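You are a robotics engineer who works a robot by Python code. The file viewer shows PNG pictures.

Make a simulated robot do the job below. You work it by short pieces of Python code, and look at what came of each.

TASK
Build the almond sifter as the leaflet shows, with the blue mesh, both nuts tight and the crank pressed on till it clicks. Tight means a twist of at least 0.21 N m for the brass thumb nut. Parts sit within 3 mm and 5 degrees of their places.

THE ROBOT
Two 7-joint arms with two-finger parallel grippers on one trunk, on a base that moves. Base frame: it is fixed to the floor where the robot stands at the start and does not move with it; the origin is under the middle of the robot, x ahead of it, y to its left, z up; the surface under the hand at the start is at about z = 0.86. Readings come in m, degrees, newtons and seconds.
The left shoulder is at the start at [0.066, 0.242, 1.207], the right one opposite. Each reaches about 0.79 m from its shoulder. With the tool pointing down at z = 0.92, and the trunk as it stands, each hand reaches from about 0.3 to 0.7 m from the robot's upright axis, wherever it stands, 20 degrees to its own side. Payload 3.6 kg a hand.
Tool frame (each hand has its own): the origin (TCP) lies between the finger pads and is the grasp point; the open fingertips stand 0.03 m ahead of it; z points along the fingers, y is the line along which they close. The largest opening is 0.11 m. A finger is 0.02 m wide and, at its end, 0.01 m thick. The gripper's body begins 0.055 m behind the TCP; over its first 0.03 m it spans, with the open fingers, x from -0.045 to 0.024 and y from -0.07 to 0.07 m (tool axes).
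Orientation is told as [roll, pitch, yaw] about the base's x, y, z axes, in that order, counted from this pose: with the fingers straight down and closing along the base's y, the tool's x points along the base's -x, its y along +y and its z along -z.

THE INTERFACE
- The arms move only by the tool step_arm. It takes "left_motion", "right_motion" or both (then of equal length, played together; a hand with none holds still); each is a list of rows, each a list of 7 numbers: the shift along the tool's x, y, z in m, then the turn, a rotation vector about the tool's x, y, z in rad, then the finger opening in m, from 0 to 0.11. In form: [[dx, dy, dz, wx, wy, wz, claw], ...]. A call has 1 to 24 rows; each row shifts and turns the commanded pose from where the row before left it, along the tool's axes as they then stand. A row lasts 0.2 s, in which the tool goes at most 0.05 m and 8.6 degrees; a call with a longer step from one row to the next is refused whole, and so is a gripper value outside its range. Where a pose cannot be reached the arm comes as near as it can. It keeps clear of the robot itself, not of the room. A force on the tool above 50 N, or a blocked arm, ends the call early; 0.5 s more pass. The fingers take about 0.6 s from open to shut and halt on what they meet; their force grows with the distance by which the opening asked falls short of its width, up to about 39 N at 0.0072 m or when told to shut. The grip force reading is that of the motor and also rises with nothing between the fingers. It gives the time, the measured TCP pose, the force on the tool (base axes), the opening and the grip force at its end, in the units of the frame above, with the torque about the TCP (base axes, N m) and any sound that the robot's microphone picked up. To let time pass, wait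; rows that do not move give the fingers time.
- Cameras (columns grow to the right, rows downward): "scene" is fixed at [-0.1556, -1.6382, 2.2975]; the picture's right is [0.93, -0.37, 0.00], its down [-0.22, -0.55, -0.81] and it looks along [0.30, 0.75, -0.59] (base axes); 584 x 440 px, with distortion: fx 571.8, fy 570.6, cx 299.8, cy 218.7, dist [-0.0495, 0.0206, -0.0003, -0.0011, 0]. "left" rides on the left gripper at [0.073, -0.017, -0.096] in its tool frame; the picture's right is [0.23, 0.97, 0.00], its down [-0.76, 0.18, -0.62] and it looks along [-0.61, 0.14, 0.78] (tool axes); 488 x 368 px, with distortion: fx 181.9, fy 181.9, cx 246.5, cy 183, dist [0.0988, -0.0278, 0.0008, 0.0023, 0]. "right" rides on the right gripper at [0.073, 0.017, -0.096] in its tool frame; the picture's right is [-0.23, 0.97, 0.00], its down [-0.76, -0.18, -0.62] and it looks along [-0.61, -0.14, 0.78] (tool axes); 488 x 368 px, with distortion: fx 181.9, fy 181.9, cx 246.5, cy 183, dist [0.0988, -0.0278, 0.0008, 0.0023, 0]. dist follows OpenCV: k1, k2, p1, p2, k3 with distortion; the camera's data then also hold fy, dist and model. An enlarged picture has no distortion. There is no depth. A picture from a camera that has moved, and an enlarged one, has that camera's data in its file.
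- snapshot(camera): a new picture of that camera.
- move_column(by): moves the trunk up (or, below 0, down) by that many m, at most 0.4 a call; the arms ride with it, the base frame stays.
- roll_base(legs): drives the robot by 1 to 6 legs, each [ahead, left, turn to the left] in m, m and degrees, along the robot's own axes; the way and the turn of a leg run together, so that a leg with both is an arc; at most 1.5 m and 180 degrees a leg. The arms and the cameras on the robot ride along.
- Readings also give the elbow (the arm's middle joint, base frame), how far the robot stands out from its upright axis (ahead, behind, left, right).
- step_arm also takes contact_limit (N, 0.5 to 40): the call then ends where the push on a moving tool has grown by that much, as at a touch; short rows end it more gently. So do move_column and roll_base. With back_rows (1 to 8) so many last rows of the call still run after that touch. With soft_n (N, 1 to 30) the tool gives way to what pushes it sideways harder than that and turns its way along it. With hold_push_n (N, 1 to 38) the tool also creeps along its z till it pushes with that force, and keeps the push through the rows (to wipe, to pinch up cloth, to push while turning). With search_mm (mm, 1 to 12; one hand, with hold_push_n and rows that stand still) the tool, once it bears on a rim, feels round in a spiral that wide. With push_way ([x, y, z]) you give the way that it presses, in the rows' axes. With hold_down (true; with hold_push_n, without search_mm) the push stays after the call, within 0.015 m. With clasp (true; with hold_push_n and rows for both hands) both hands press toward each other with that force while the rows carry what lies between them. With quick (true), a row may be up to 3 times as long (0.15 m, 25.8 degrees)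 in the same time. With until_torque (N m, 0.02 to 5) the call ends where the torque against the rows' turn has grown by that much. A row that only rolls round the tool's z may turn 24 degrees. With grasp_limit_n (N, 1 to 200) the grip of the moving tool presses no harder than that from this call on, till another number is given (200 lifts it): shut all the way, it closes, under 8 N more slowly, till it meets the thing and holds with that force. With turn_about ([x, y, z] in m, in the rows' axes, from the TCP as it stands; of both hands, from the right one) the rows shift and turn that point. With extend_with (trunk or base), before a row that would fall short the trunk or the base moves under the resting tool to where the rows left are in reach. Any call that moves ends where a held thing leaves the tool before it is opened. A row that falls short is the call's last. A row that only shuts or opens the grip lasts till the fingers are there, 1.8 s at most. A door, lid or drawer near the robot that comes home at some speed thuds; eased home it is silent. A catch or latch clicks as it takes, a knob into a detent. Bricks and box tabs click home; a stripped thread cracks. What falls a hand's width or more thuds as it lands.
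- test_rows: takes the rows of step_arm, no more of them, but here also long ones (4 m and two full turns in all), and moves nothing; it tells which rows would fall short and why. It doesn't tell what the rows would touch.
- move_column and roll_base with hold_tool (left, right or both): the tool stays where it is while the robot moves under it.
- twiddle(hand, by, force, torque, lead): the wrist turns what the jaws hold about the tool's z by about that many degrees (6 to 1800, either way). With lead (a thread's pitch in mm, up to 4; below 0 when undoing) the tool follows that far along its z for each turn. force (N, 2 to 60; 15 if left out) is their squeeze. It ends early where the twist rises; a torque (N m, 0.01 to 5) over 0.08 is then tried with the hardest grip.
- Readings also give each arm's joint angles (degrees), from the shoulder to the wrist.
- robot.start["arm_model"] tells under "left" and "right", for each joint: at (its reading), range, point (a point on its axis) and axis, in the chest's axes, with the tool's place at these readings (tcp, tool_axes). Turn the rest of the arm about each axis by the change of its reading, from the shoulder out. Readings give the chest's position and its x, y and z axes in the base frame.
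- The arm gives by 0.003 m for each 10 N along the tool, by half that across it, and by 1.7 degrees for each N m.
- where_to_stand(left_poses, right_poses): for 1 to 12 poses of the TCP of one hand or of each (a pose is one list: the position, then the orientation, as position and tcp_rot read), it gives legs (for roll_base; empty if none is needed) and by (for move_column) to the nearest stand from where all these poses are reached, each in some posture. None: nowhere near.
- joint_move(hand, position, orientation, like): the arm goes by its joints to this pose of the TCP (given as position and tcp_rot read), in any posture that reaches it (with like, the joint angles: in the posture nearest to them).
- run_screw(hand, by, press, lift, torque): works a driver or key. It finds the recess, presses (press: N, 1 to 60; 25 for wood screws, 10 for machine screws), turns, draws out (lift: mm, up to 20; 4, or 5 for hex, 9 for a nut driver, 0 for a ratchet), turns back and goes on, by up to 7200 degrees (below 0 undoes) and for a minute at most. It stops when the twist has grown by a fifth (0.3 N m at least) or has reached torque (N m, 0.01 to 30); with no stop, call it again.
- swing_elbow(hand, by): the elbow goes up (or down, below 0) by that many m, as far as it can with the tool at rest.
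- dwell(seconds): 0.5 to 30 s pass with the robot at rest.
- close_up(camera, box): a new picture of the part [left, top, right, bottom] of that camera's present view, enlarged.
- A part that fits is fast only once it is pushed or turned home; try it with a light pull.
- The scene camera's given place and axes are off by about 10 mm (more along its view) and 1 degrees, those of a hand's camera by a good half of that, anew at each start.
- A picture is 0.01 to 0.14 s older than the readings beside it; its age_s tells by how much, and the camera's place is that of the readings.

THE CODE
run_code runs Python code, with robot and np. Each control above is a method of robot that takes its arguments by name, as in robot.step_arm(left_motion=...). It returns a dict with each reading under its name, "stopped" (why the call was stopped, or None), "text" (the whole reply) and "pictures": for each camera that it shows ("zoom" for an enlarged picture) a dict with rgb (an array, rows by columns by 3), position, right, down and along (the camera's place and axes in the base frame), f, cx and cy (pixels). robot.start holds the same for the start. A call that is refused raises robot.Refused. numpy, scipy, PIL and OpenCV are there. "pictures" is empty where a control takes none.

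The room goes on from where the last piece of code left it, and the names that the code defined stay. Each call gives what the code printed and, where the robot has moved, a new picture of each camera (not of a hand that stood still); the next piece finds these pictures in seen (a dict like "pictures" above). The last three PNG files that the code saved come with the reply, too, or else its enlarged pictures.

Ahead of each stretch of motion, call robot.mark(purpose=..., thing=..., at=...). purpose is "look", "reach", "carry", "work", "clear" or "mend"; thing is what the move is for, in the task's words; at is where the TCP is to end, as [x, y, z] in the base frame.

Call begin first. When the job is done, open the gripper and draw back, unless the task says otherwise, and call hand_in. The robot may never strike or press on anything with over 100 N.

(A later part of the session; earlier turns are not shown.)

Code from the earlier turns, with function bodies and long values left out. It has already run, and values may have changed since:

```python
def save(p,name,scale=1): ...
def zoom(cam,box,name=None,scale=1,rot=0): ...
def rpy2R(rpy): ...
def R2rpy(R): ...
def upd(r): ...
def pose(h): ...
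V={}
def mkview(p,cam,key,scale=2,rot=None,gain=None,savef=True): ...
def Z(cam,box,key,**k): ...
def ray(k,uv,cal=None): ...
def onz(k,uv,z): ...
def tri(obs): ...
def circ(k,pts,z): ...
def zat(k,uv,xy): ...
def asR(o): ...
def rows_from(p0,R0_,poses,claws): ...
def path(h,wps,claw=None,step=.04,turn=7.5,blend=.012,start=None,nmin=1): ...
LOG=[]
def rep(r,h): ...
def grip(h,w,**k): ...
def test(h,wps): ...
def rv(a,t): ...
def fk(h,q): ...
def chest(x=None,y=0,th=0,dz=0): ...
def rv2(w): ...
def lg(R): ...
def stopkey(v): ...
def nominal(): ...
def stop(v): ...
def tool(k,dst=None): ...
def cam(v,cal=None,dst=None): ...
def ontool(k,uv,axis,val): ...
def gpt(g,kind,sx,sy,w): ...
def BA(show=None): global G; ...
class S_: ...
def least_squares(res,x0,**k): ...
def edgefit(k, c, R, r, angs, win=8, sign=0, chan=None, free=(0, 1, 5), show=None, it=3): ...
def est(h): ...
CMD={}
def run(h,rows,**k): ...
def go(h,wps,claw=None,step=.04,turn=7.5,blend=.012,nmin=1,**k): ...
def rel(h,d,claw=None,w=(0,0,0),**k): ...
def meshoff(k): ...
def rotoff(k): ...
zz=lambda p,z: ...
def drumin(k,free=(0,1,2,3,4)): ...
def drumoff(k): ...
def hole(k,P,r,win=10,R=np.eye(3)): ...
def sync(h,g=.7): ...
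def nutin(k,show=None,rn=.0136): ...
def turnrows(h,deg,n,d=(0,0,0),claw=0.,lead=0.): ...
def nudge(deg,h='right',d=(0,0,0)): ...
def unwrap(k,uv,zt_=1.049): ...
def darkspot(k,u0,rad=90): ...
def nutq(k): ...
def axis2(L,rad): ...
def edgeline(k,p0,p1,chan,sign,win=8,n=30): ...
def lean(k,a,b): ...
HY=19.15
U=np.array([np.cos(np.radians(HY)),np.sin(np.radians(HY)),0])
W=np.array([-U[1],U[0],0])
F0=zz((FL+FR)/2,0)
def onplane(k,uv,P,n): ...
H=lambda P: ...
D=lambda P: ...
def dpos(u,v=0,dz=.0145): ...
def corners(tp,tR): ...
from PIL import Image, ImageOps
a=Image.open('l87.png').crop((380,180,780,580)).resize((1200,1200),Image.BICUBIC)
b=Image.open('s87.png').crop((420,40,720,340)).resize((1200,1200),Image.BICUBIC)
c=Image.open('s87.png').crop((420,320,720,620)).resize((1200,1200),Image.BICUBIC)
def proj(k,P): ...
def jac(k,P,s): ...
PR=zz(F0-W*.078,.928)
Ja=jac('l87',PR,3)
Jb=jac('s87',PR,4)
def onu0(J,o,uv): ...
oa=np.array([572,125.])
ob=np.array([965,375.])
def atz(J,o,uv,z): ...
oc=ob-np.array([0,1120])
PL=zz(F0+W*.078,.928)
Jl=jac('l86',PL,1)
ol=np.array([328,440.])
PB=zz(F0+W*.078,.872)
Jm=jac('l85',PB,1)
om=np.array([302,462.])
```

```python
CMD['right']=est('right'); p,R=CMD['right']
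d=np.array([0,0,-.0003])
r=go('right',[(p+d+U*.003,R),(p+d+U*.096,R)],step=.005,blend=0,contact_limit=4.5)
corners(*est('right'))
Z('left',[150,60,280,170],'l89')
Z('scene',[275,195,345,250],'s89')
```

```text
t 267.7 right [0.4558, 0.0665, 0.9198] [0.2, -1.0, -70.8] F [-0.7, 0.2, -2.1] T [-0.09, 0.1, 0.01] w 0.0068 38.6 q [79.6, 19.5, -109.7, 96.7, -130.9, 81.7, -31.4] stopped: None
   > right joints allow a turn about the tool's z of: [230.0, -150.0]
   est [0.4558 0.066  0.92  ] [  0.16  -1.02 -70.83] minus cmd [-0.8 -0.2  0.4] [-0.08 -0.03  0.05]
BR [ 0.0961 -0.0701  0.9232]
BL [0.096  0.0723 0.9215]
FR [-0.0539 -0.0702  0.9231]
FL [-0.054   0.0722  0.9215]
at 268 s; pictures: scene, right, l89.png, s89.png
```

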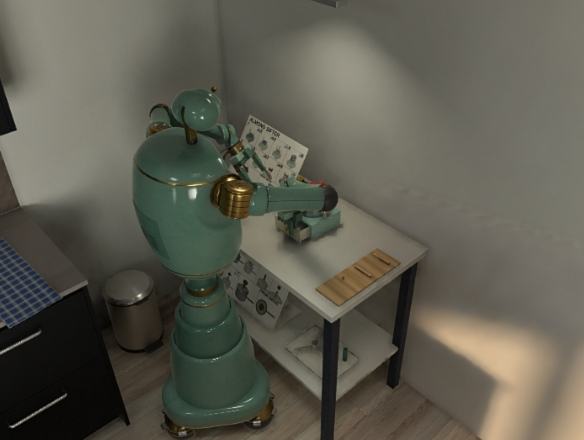

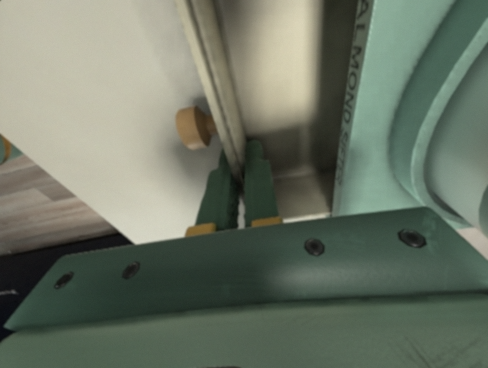

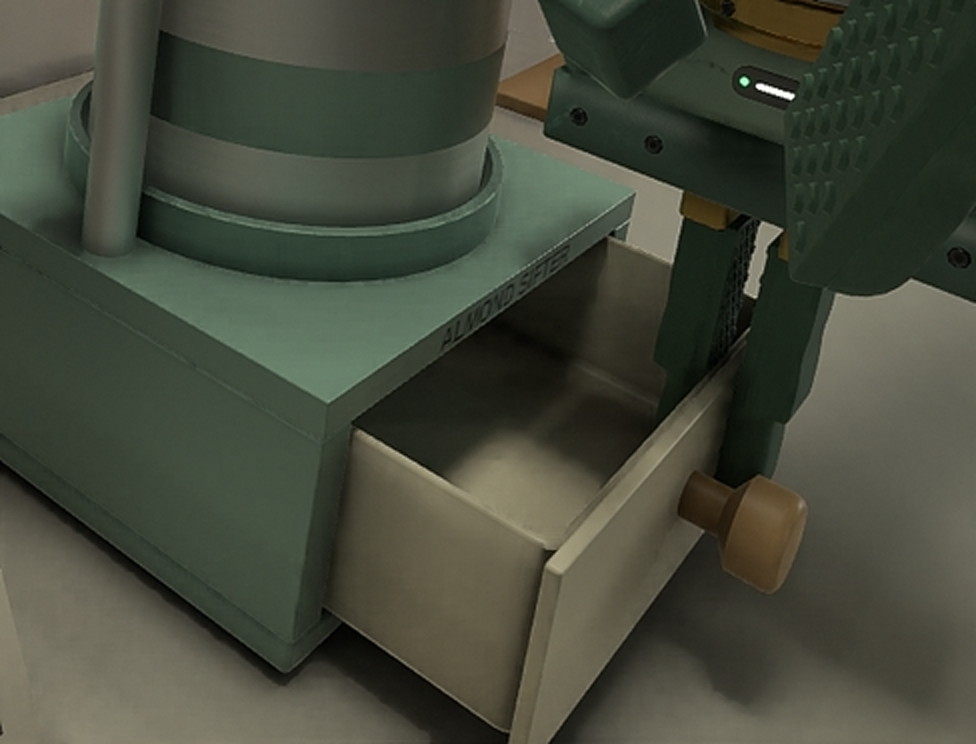

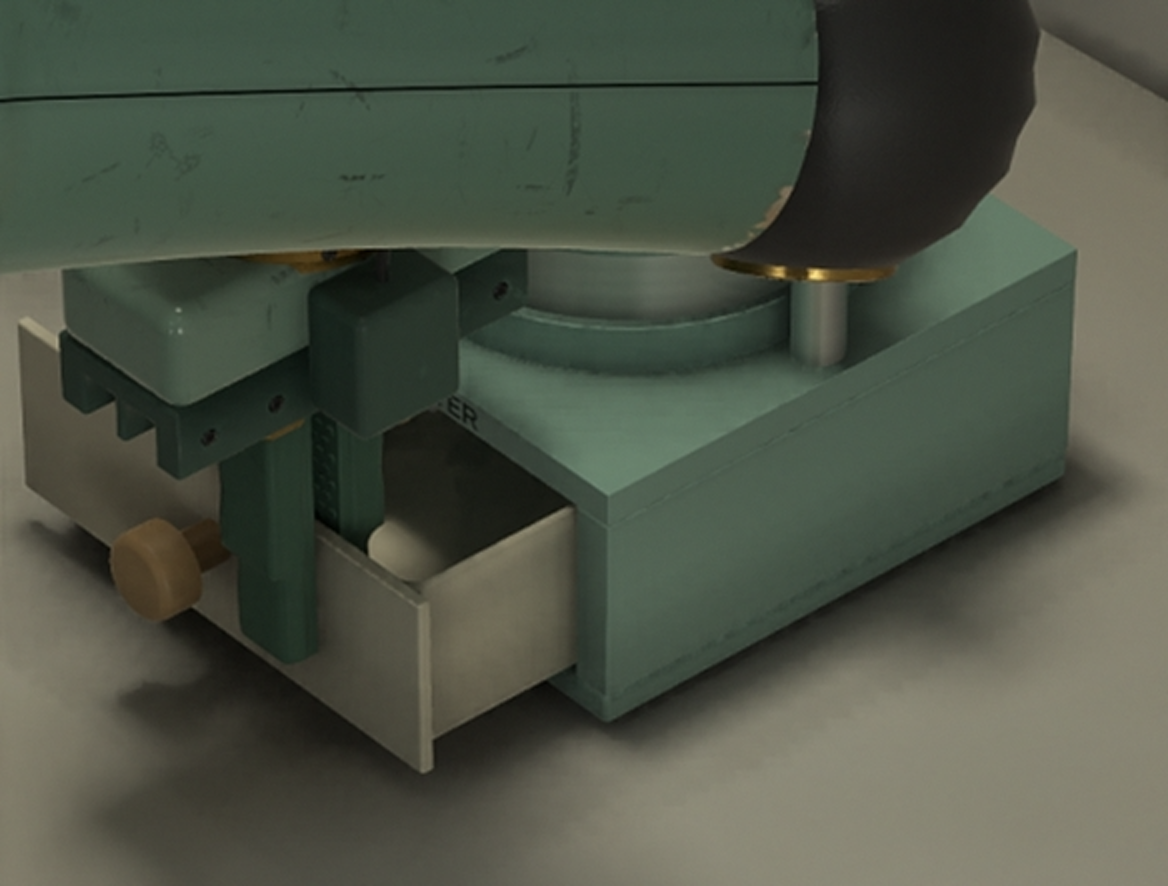

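```python
p,R=CMD['right']
robot.mark(purpose='clear',thing='drawer',at=[float(x) for x in zz(p,.97)])
grip('right',.03)
tgt=zz(F0-U*.13,.918)
robot.mark(purpose='reach',thing='drawer knob',at=[float(x) for x in tgt])
r=go('right',[(zz(p,.975),R),(zz(tgt,.975),HY-90),(tgt,HY-90)],claw=.036,step=.025,blend=.012)
print(H(est('right')[0]))
Z('left',[130,50,280,170],'l90',gain=1.3)
Z('scene',[265,195,345,255],'s90')
```

```text
t 268.3 right [0.4562, 0.0668, 0.9195] [0.2, -1.1, -70.7] F [-0.6, -0.4, -0.3] T [0.02, 0.02, 0.03] w 0.0294 0.1 q [79.5, 19.4, -109.7, 96.5, -130.8, 81.7, -31.6] stopped: None
   > left_mean force: [0.37, 0.16, -0.01]
   > right_mean force: [-0.18, 0.07, -0.53]
   > right joints allow a turn about the tool's z of: [230.0, -150.0]
   est [0.4562 0.0663 0.9197] [  0.15  -1.07 -70.77] minus cmd [-0.2  0.2  0. ] [-0.07 -0.07  0.1 ]
t 270.6 right [0.371, 0.0685, 0.9142] [-0.1, 0.2, -70.9] F [-0.4, -0.2, 0.0] T [0.02, 0.02, 0.0] w 0.0355 0.1 q [77.2, 16.8, -112.0, 108.7, -138.9, 83.9, -16.1] stopped: None
   > right joints allow a turn about the tool's z of: [210.0, -180.0]
   est [0.3711 0.068  0.9146] [ -0.05   0.21 -70.92] minus cmd [-1.8 -1.5 -3.4] [-0.05  0.21 -0.07]
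[-0.1322 -0.0008  0.9146]
at 271 s; pictures: scene, right, l90.png, s90.png
```

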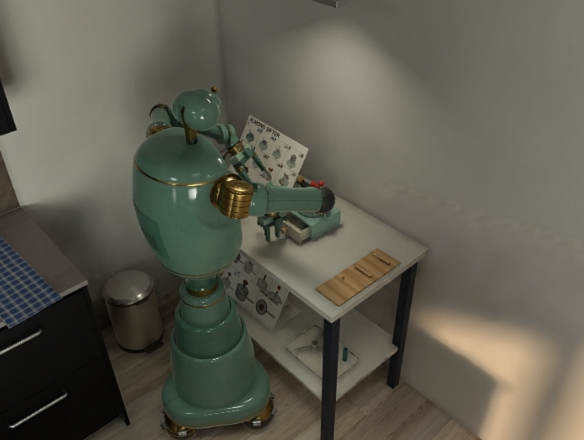

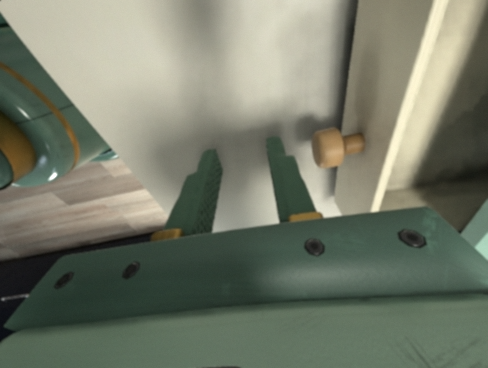

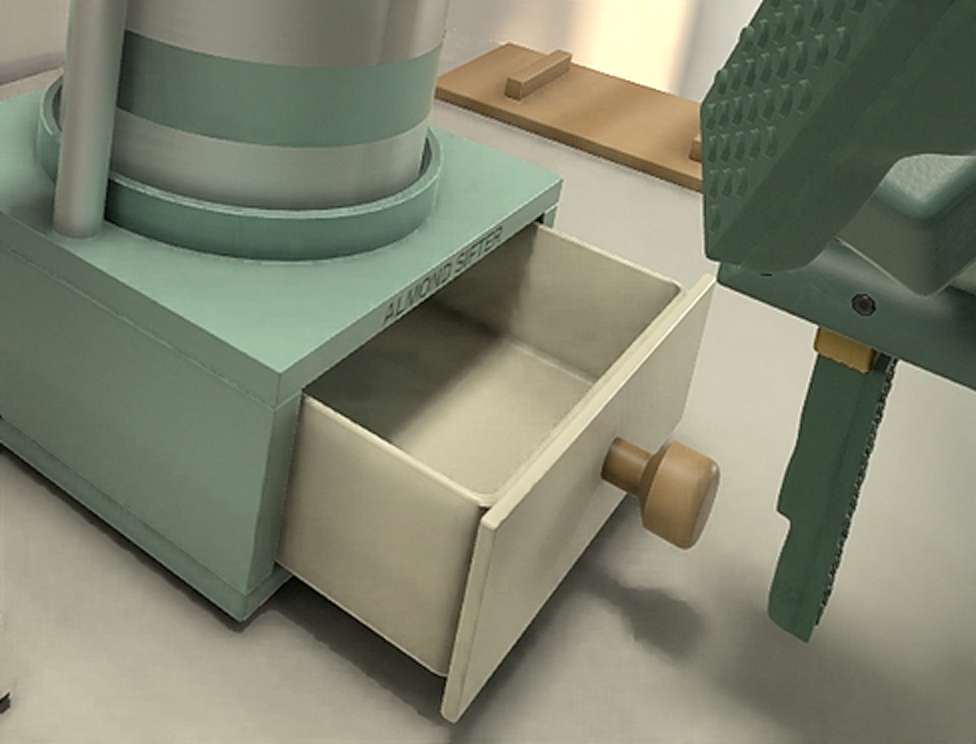

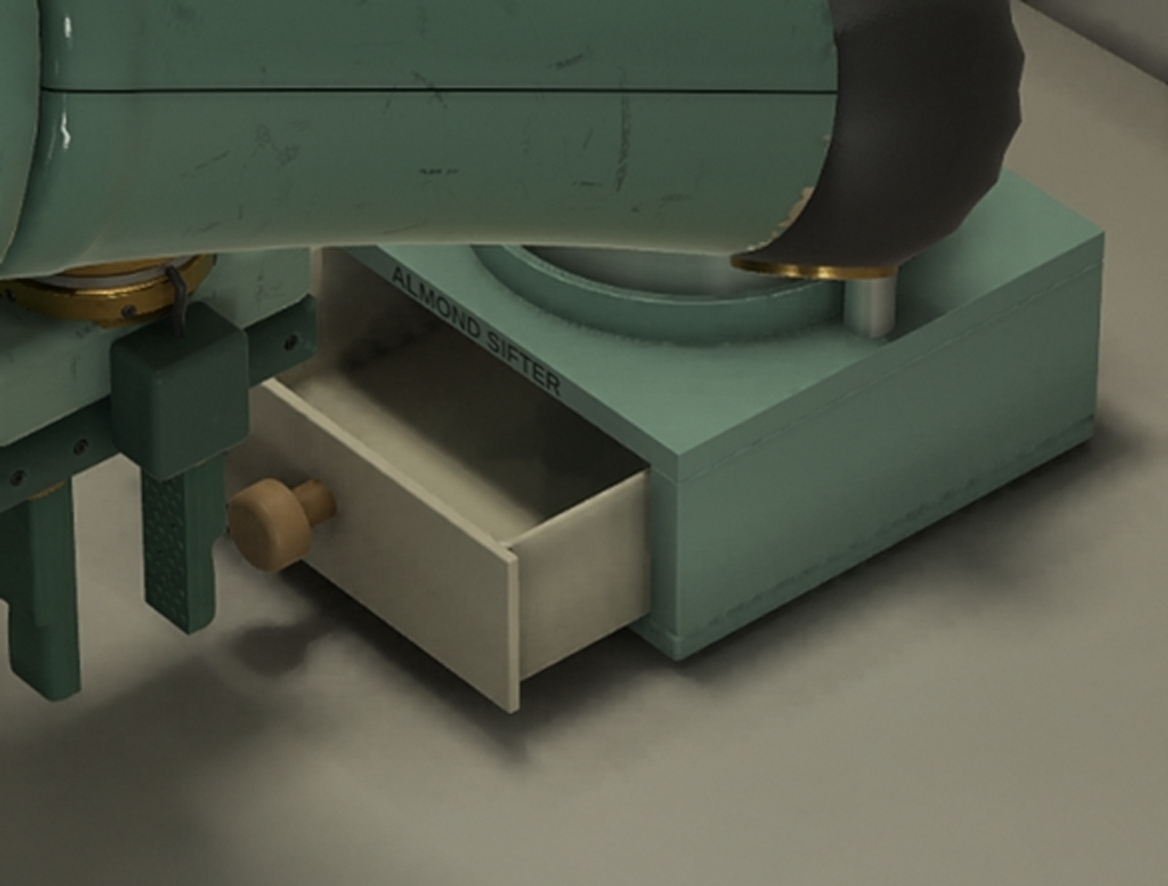

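```python
CMD['right']=est('right')
tgt=zz(F0-U*.055,.919)
robot.mark(purpose='work',thing='drawer',at=[float(x) for x in zz(F0-U*.06,.919)])
r=go('right',[(zz(F0-U*.118,.919),HY-90),(tgt,HY-90)],step=.004,blend=0,contact_limit=4.5)
print(H(est('right')[0]))
Z('left',[150,60,280,170],'l91',gain=1.3)
Z('scene',[275,195,345,250],'s91')
```

```text
t 275.4 right [0.442, 0.0928, 0.9221] [-0.2, 0.0, -70.8] F [-2.7, -1.1, 0.1] T [0.0, 0.03, -0.05] w 0.0356 0.1 q [79.4, 15.1, -109.2, 94.6, -129.6, 81.7, -29.7] stopped: stopped in row 21 (right hand): the force on the tool changed by as much as was asked; the commanded pose now lies on the row's line, as far along as the tool got
   > right joints allow a turn about the tool's z of: [220.0, -150.0]
   > stopped in row 21 (right hand): the force on the tool changed by as much as was asked; the commanded pose now lies on the row's line, as far along as the tool got
   est [0.4416 0.0925 0.9224] [ -0.22   0.03 -70.75] minus cmd [-2.1 -1.6  3.4] [-0.22  0.03  0.1 ]
[-0.0575 -0.0008  0.9224]
at 275 s; pictures: scene, right, l91.png, s91.png
```

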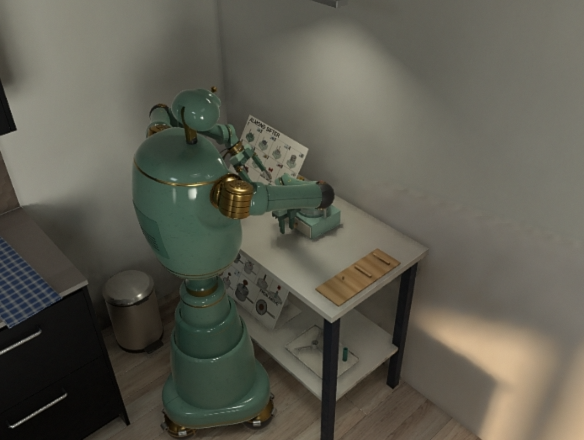

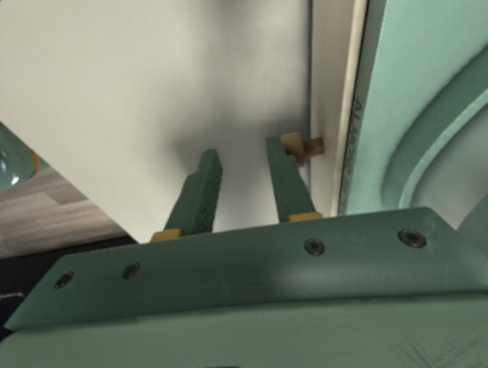

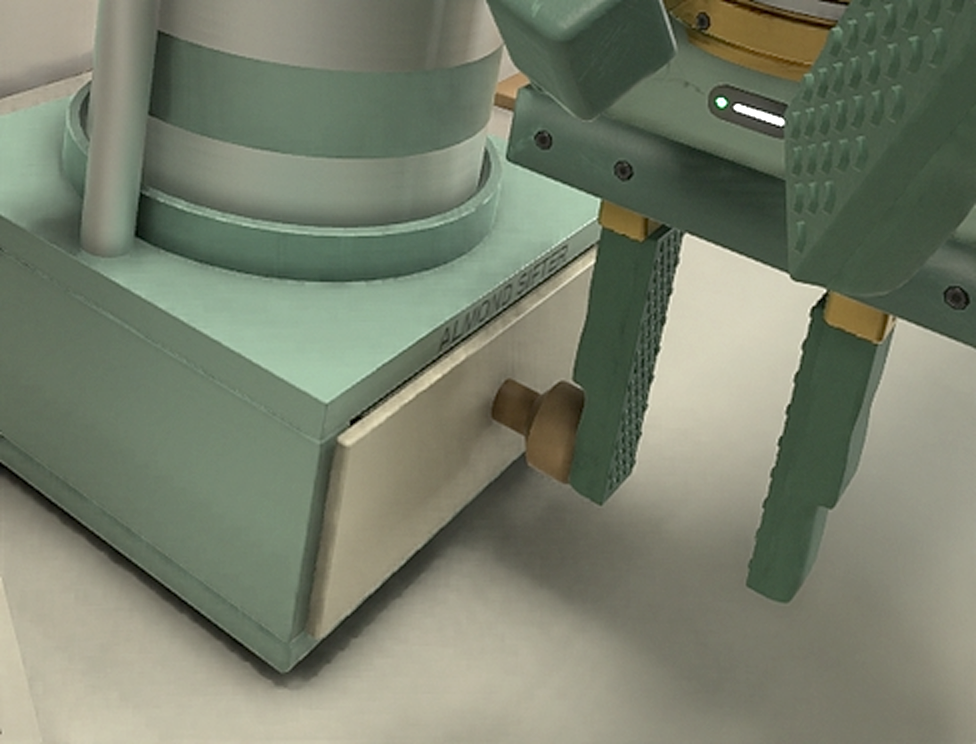

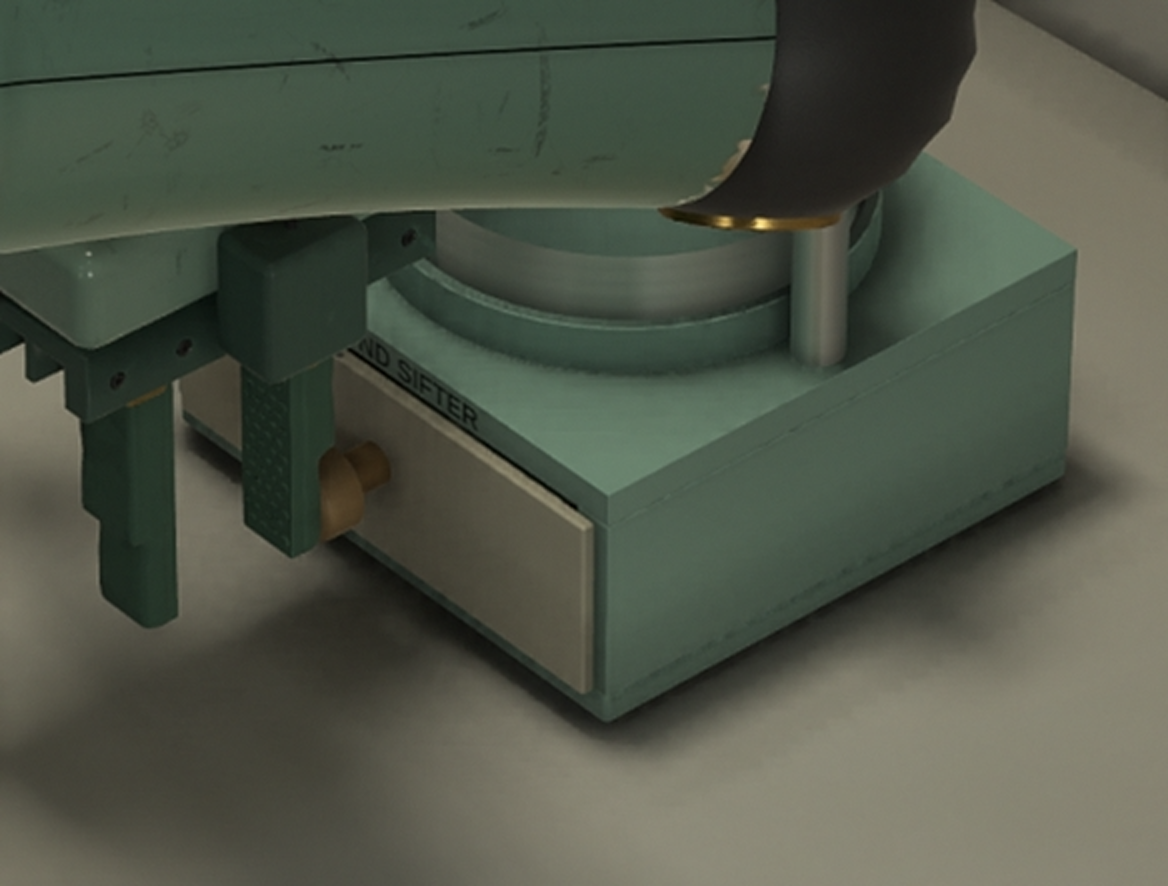

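```python
Z('left',[222,104,246,124],'l92',gain=1.3)
Z('scene',[302,230,316,242],'s92',gain=1.5)
Z('right',[290,0,410,120],'r92')
```

```text
at 275 s; pictures: l92.png, s92.png, r92.png
```

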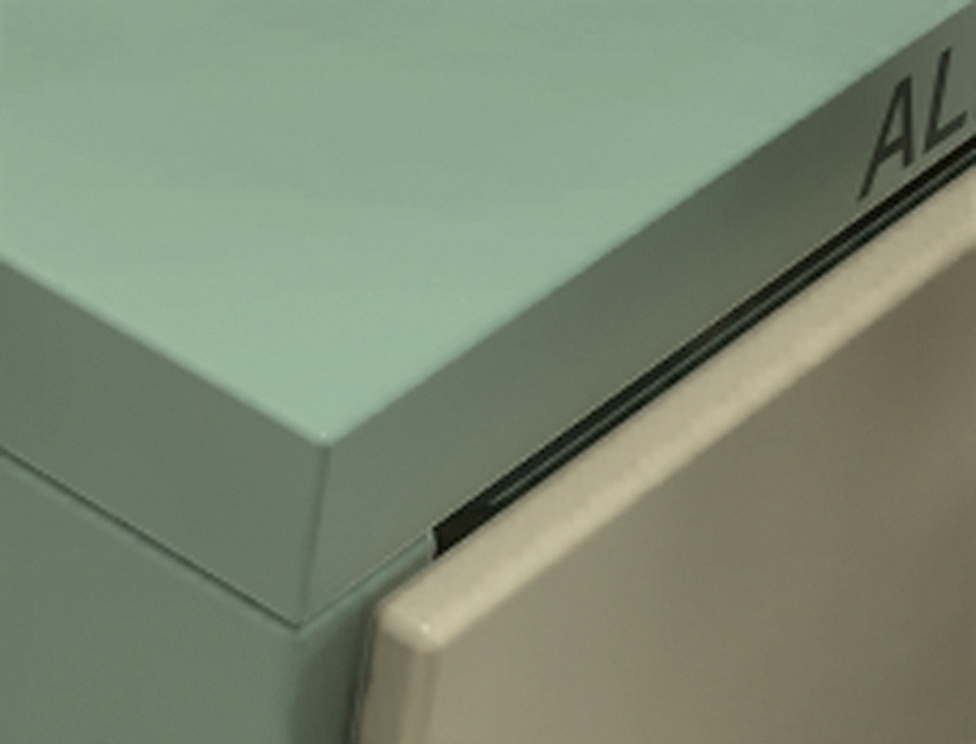

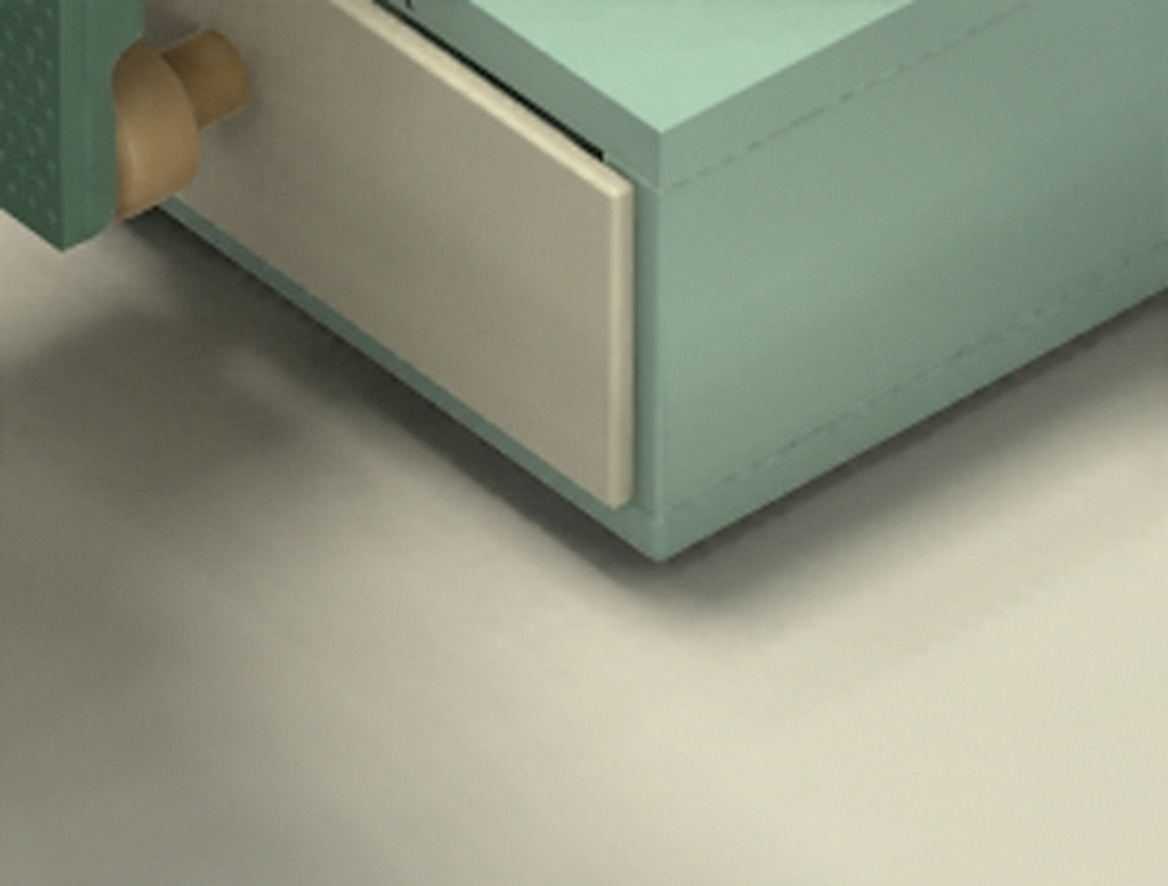

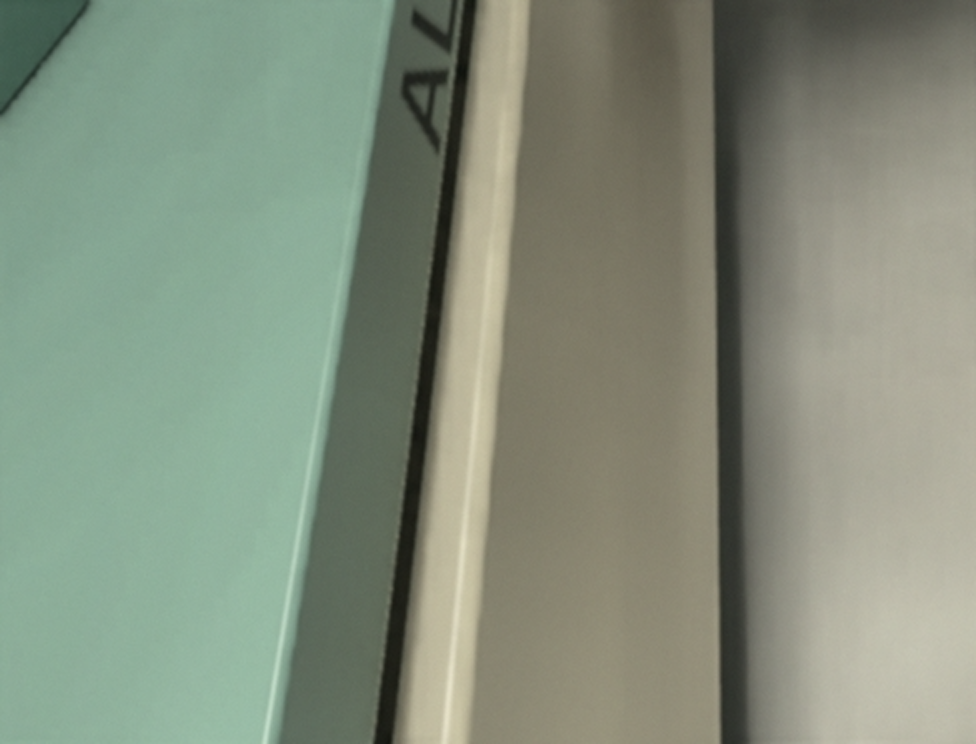

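```python
CMD['right']=est('right'); p,R=CMD['right']
tgt=zz(F0-U*.17-W*.09,1.02)
robot.mark(purpose='clear',thing='almond sifter',at=[float(x) for x in tgt])
rows=path('right',[(p-U*.035+np.array([0,0,.004]),R),(tgt,R)],.036,.025,7.5,.012,start=CMD['right'],nmin=1)
rows=[list(w) for w in rows]
for i,w in enumerate(rows): w[6]=.036 if i<3 else .11
print(len(rows),robot.test_rows(right_motion=rows)['text'][-400:])
r=run('right',rows)
Z('left',[150,40,330,230],'l93',gain=1.3)
Z('scene',[255,165,355,245],'s93')
Z('left',[190,150,290,225],'l94',gain=1.3)
```

```text
9 every row is in reach
t 277.6 right [0.3651, -0.0276, 1.0205] [0.0, 0.0, -70.8] F [0.1, -1.0, 0.0] T [-0.03, 0.0, 0.02] w 0.1098 0.1 q [91.3, 35.8, -110.4, 135.5, -134.0, 91.1, -15.9] stopped: None
   > right joints allow a turn about the tool's z of: [220.0, -180.0]
   est [ 0.3645 -0.0276  1.0206] [ -0.03  -0.01 -70.86] minus cmd [-0.1  1.1  0.6] [ 0.19 -0.03 -0.11]
at 278 s; pictures: scene, right, l93.png, s93.png, l94.png
```

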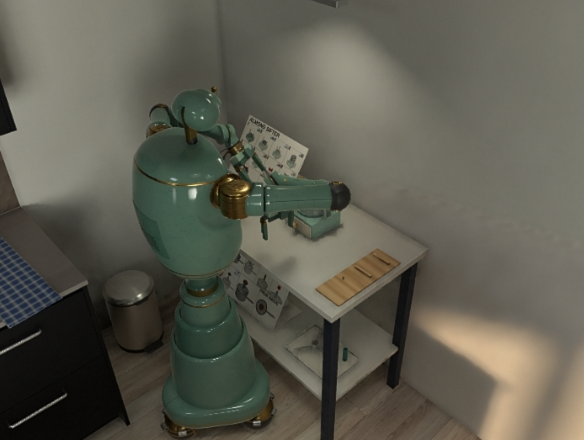

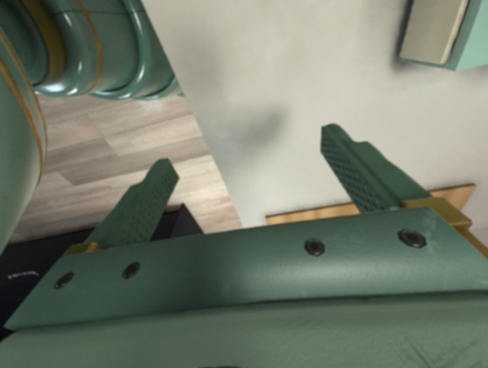

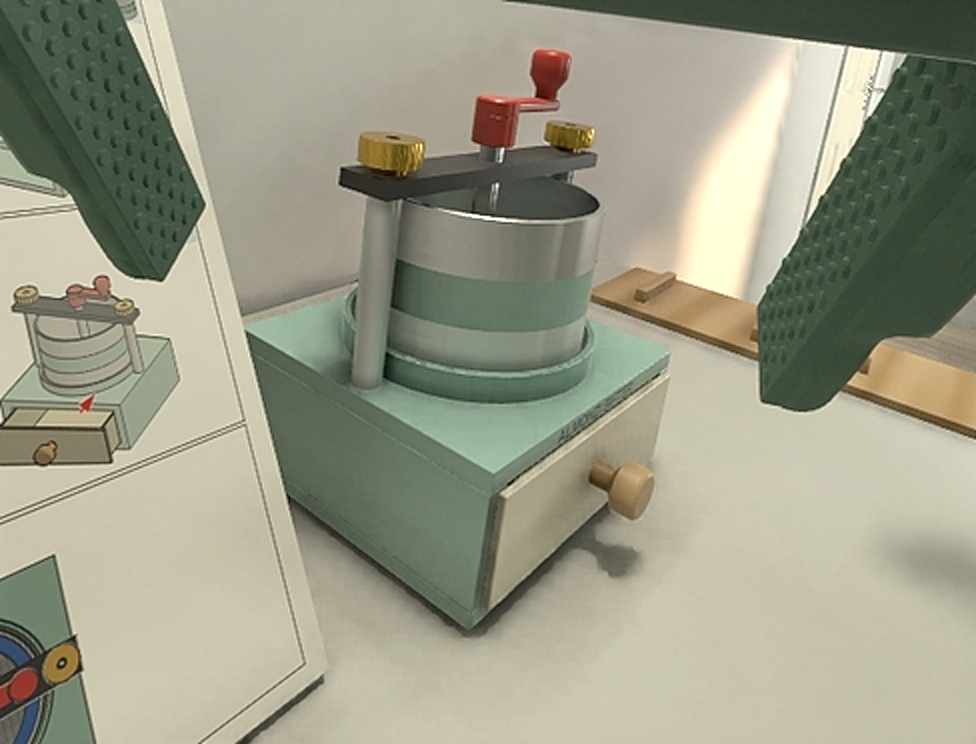

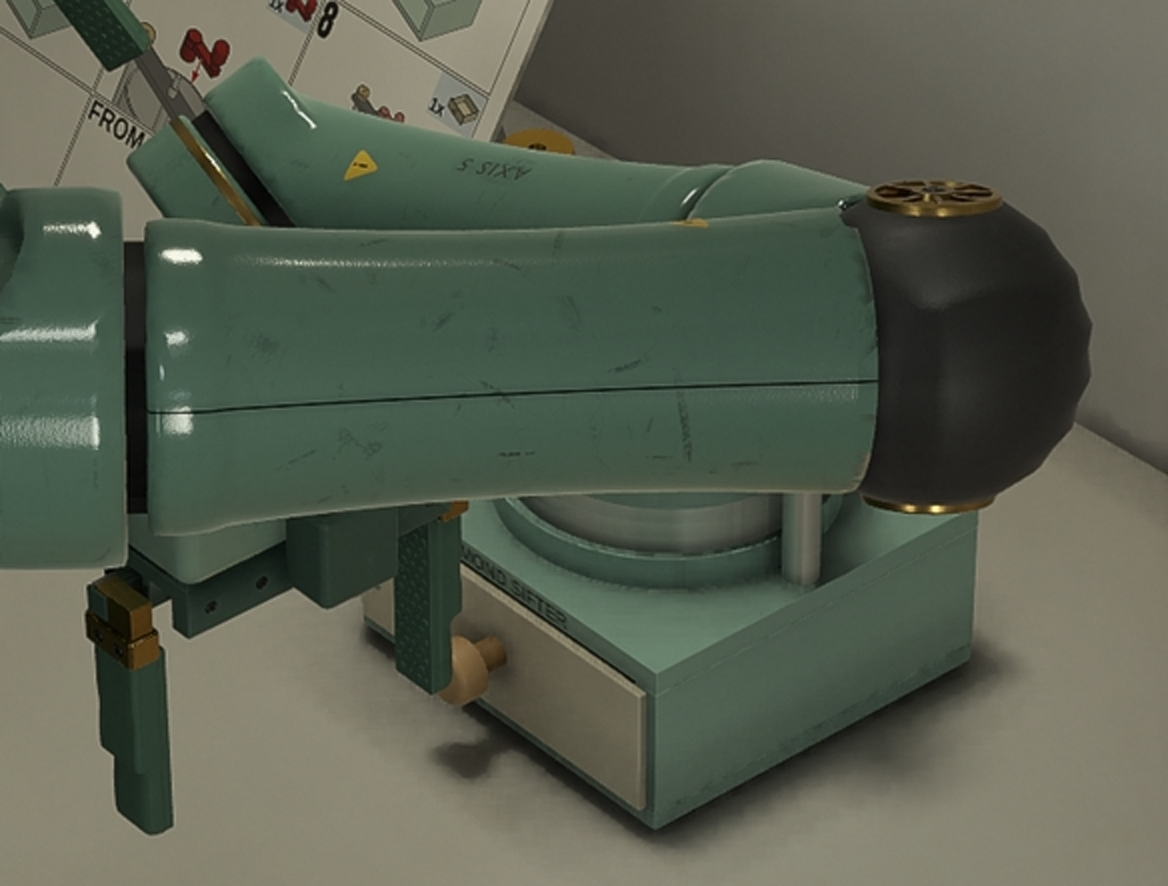

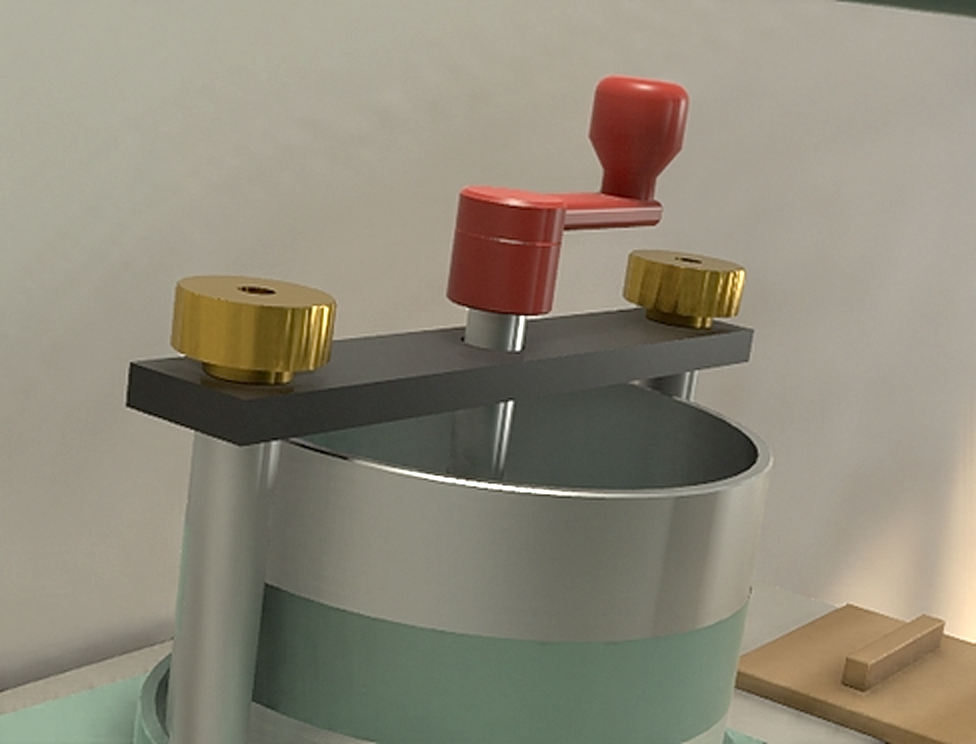

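```python
Z('left',[305,105,375,170],'l95',gain=1.2)
print([ (L['t'],{k:v for k,v in L.items() if 'sound' in k or 'heard' in k}) for L in LOG if any(('sound' in k or 'heard' in k) for k in L)])
print([(L['t'],l) for L in LOG for l in L['text'].split('\n') if any(w in l for w in ('snap','click','thud','crack'))])
```

```text
[(248.2, {'heard': 'snap'})]
[(248.2, 'heard: snap')]
at 278 s; pictures: l95.png
```

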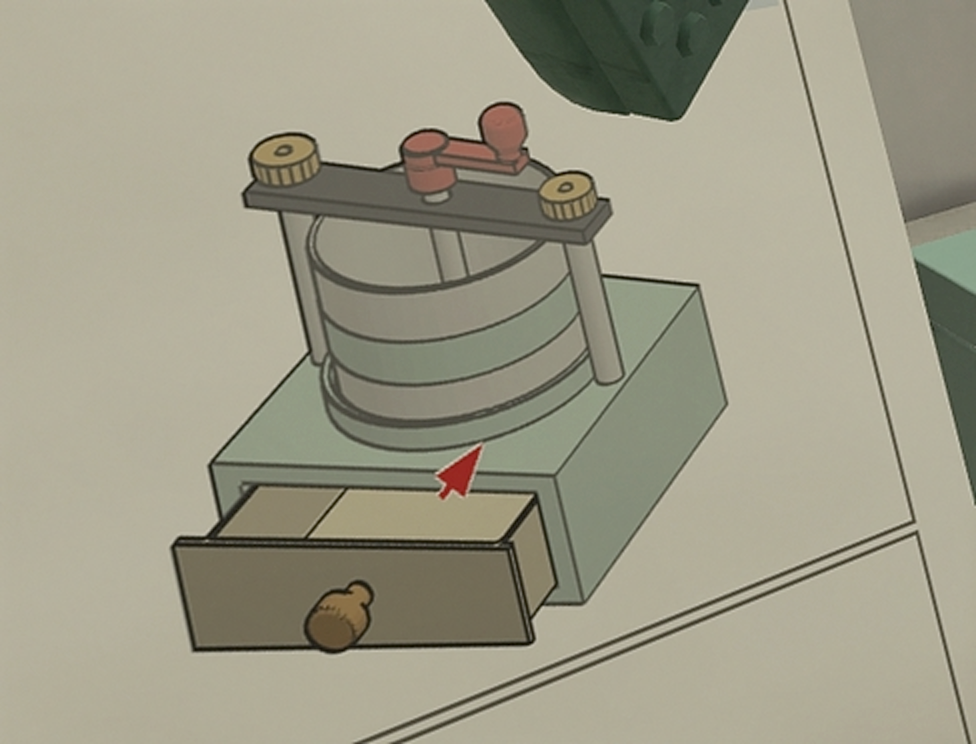

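Request:
hand_in()

```text
Handed in.
```

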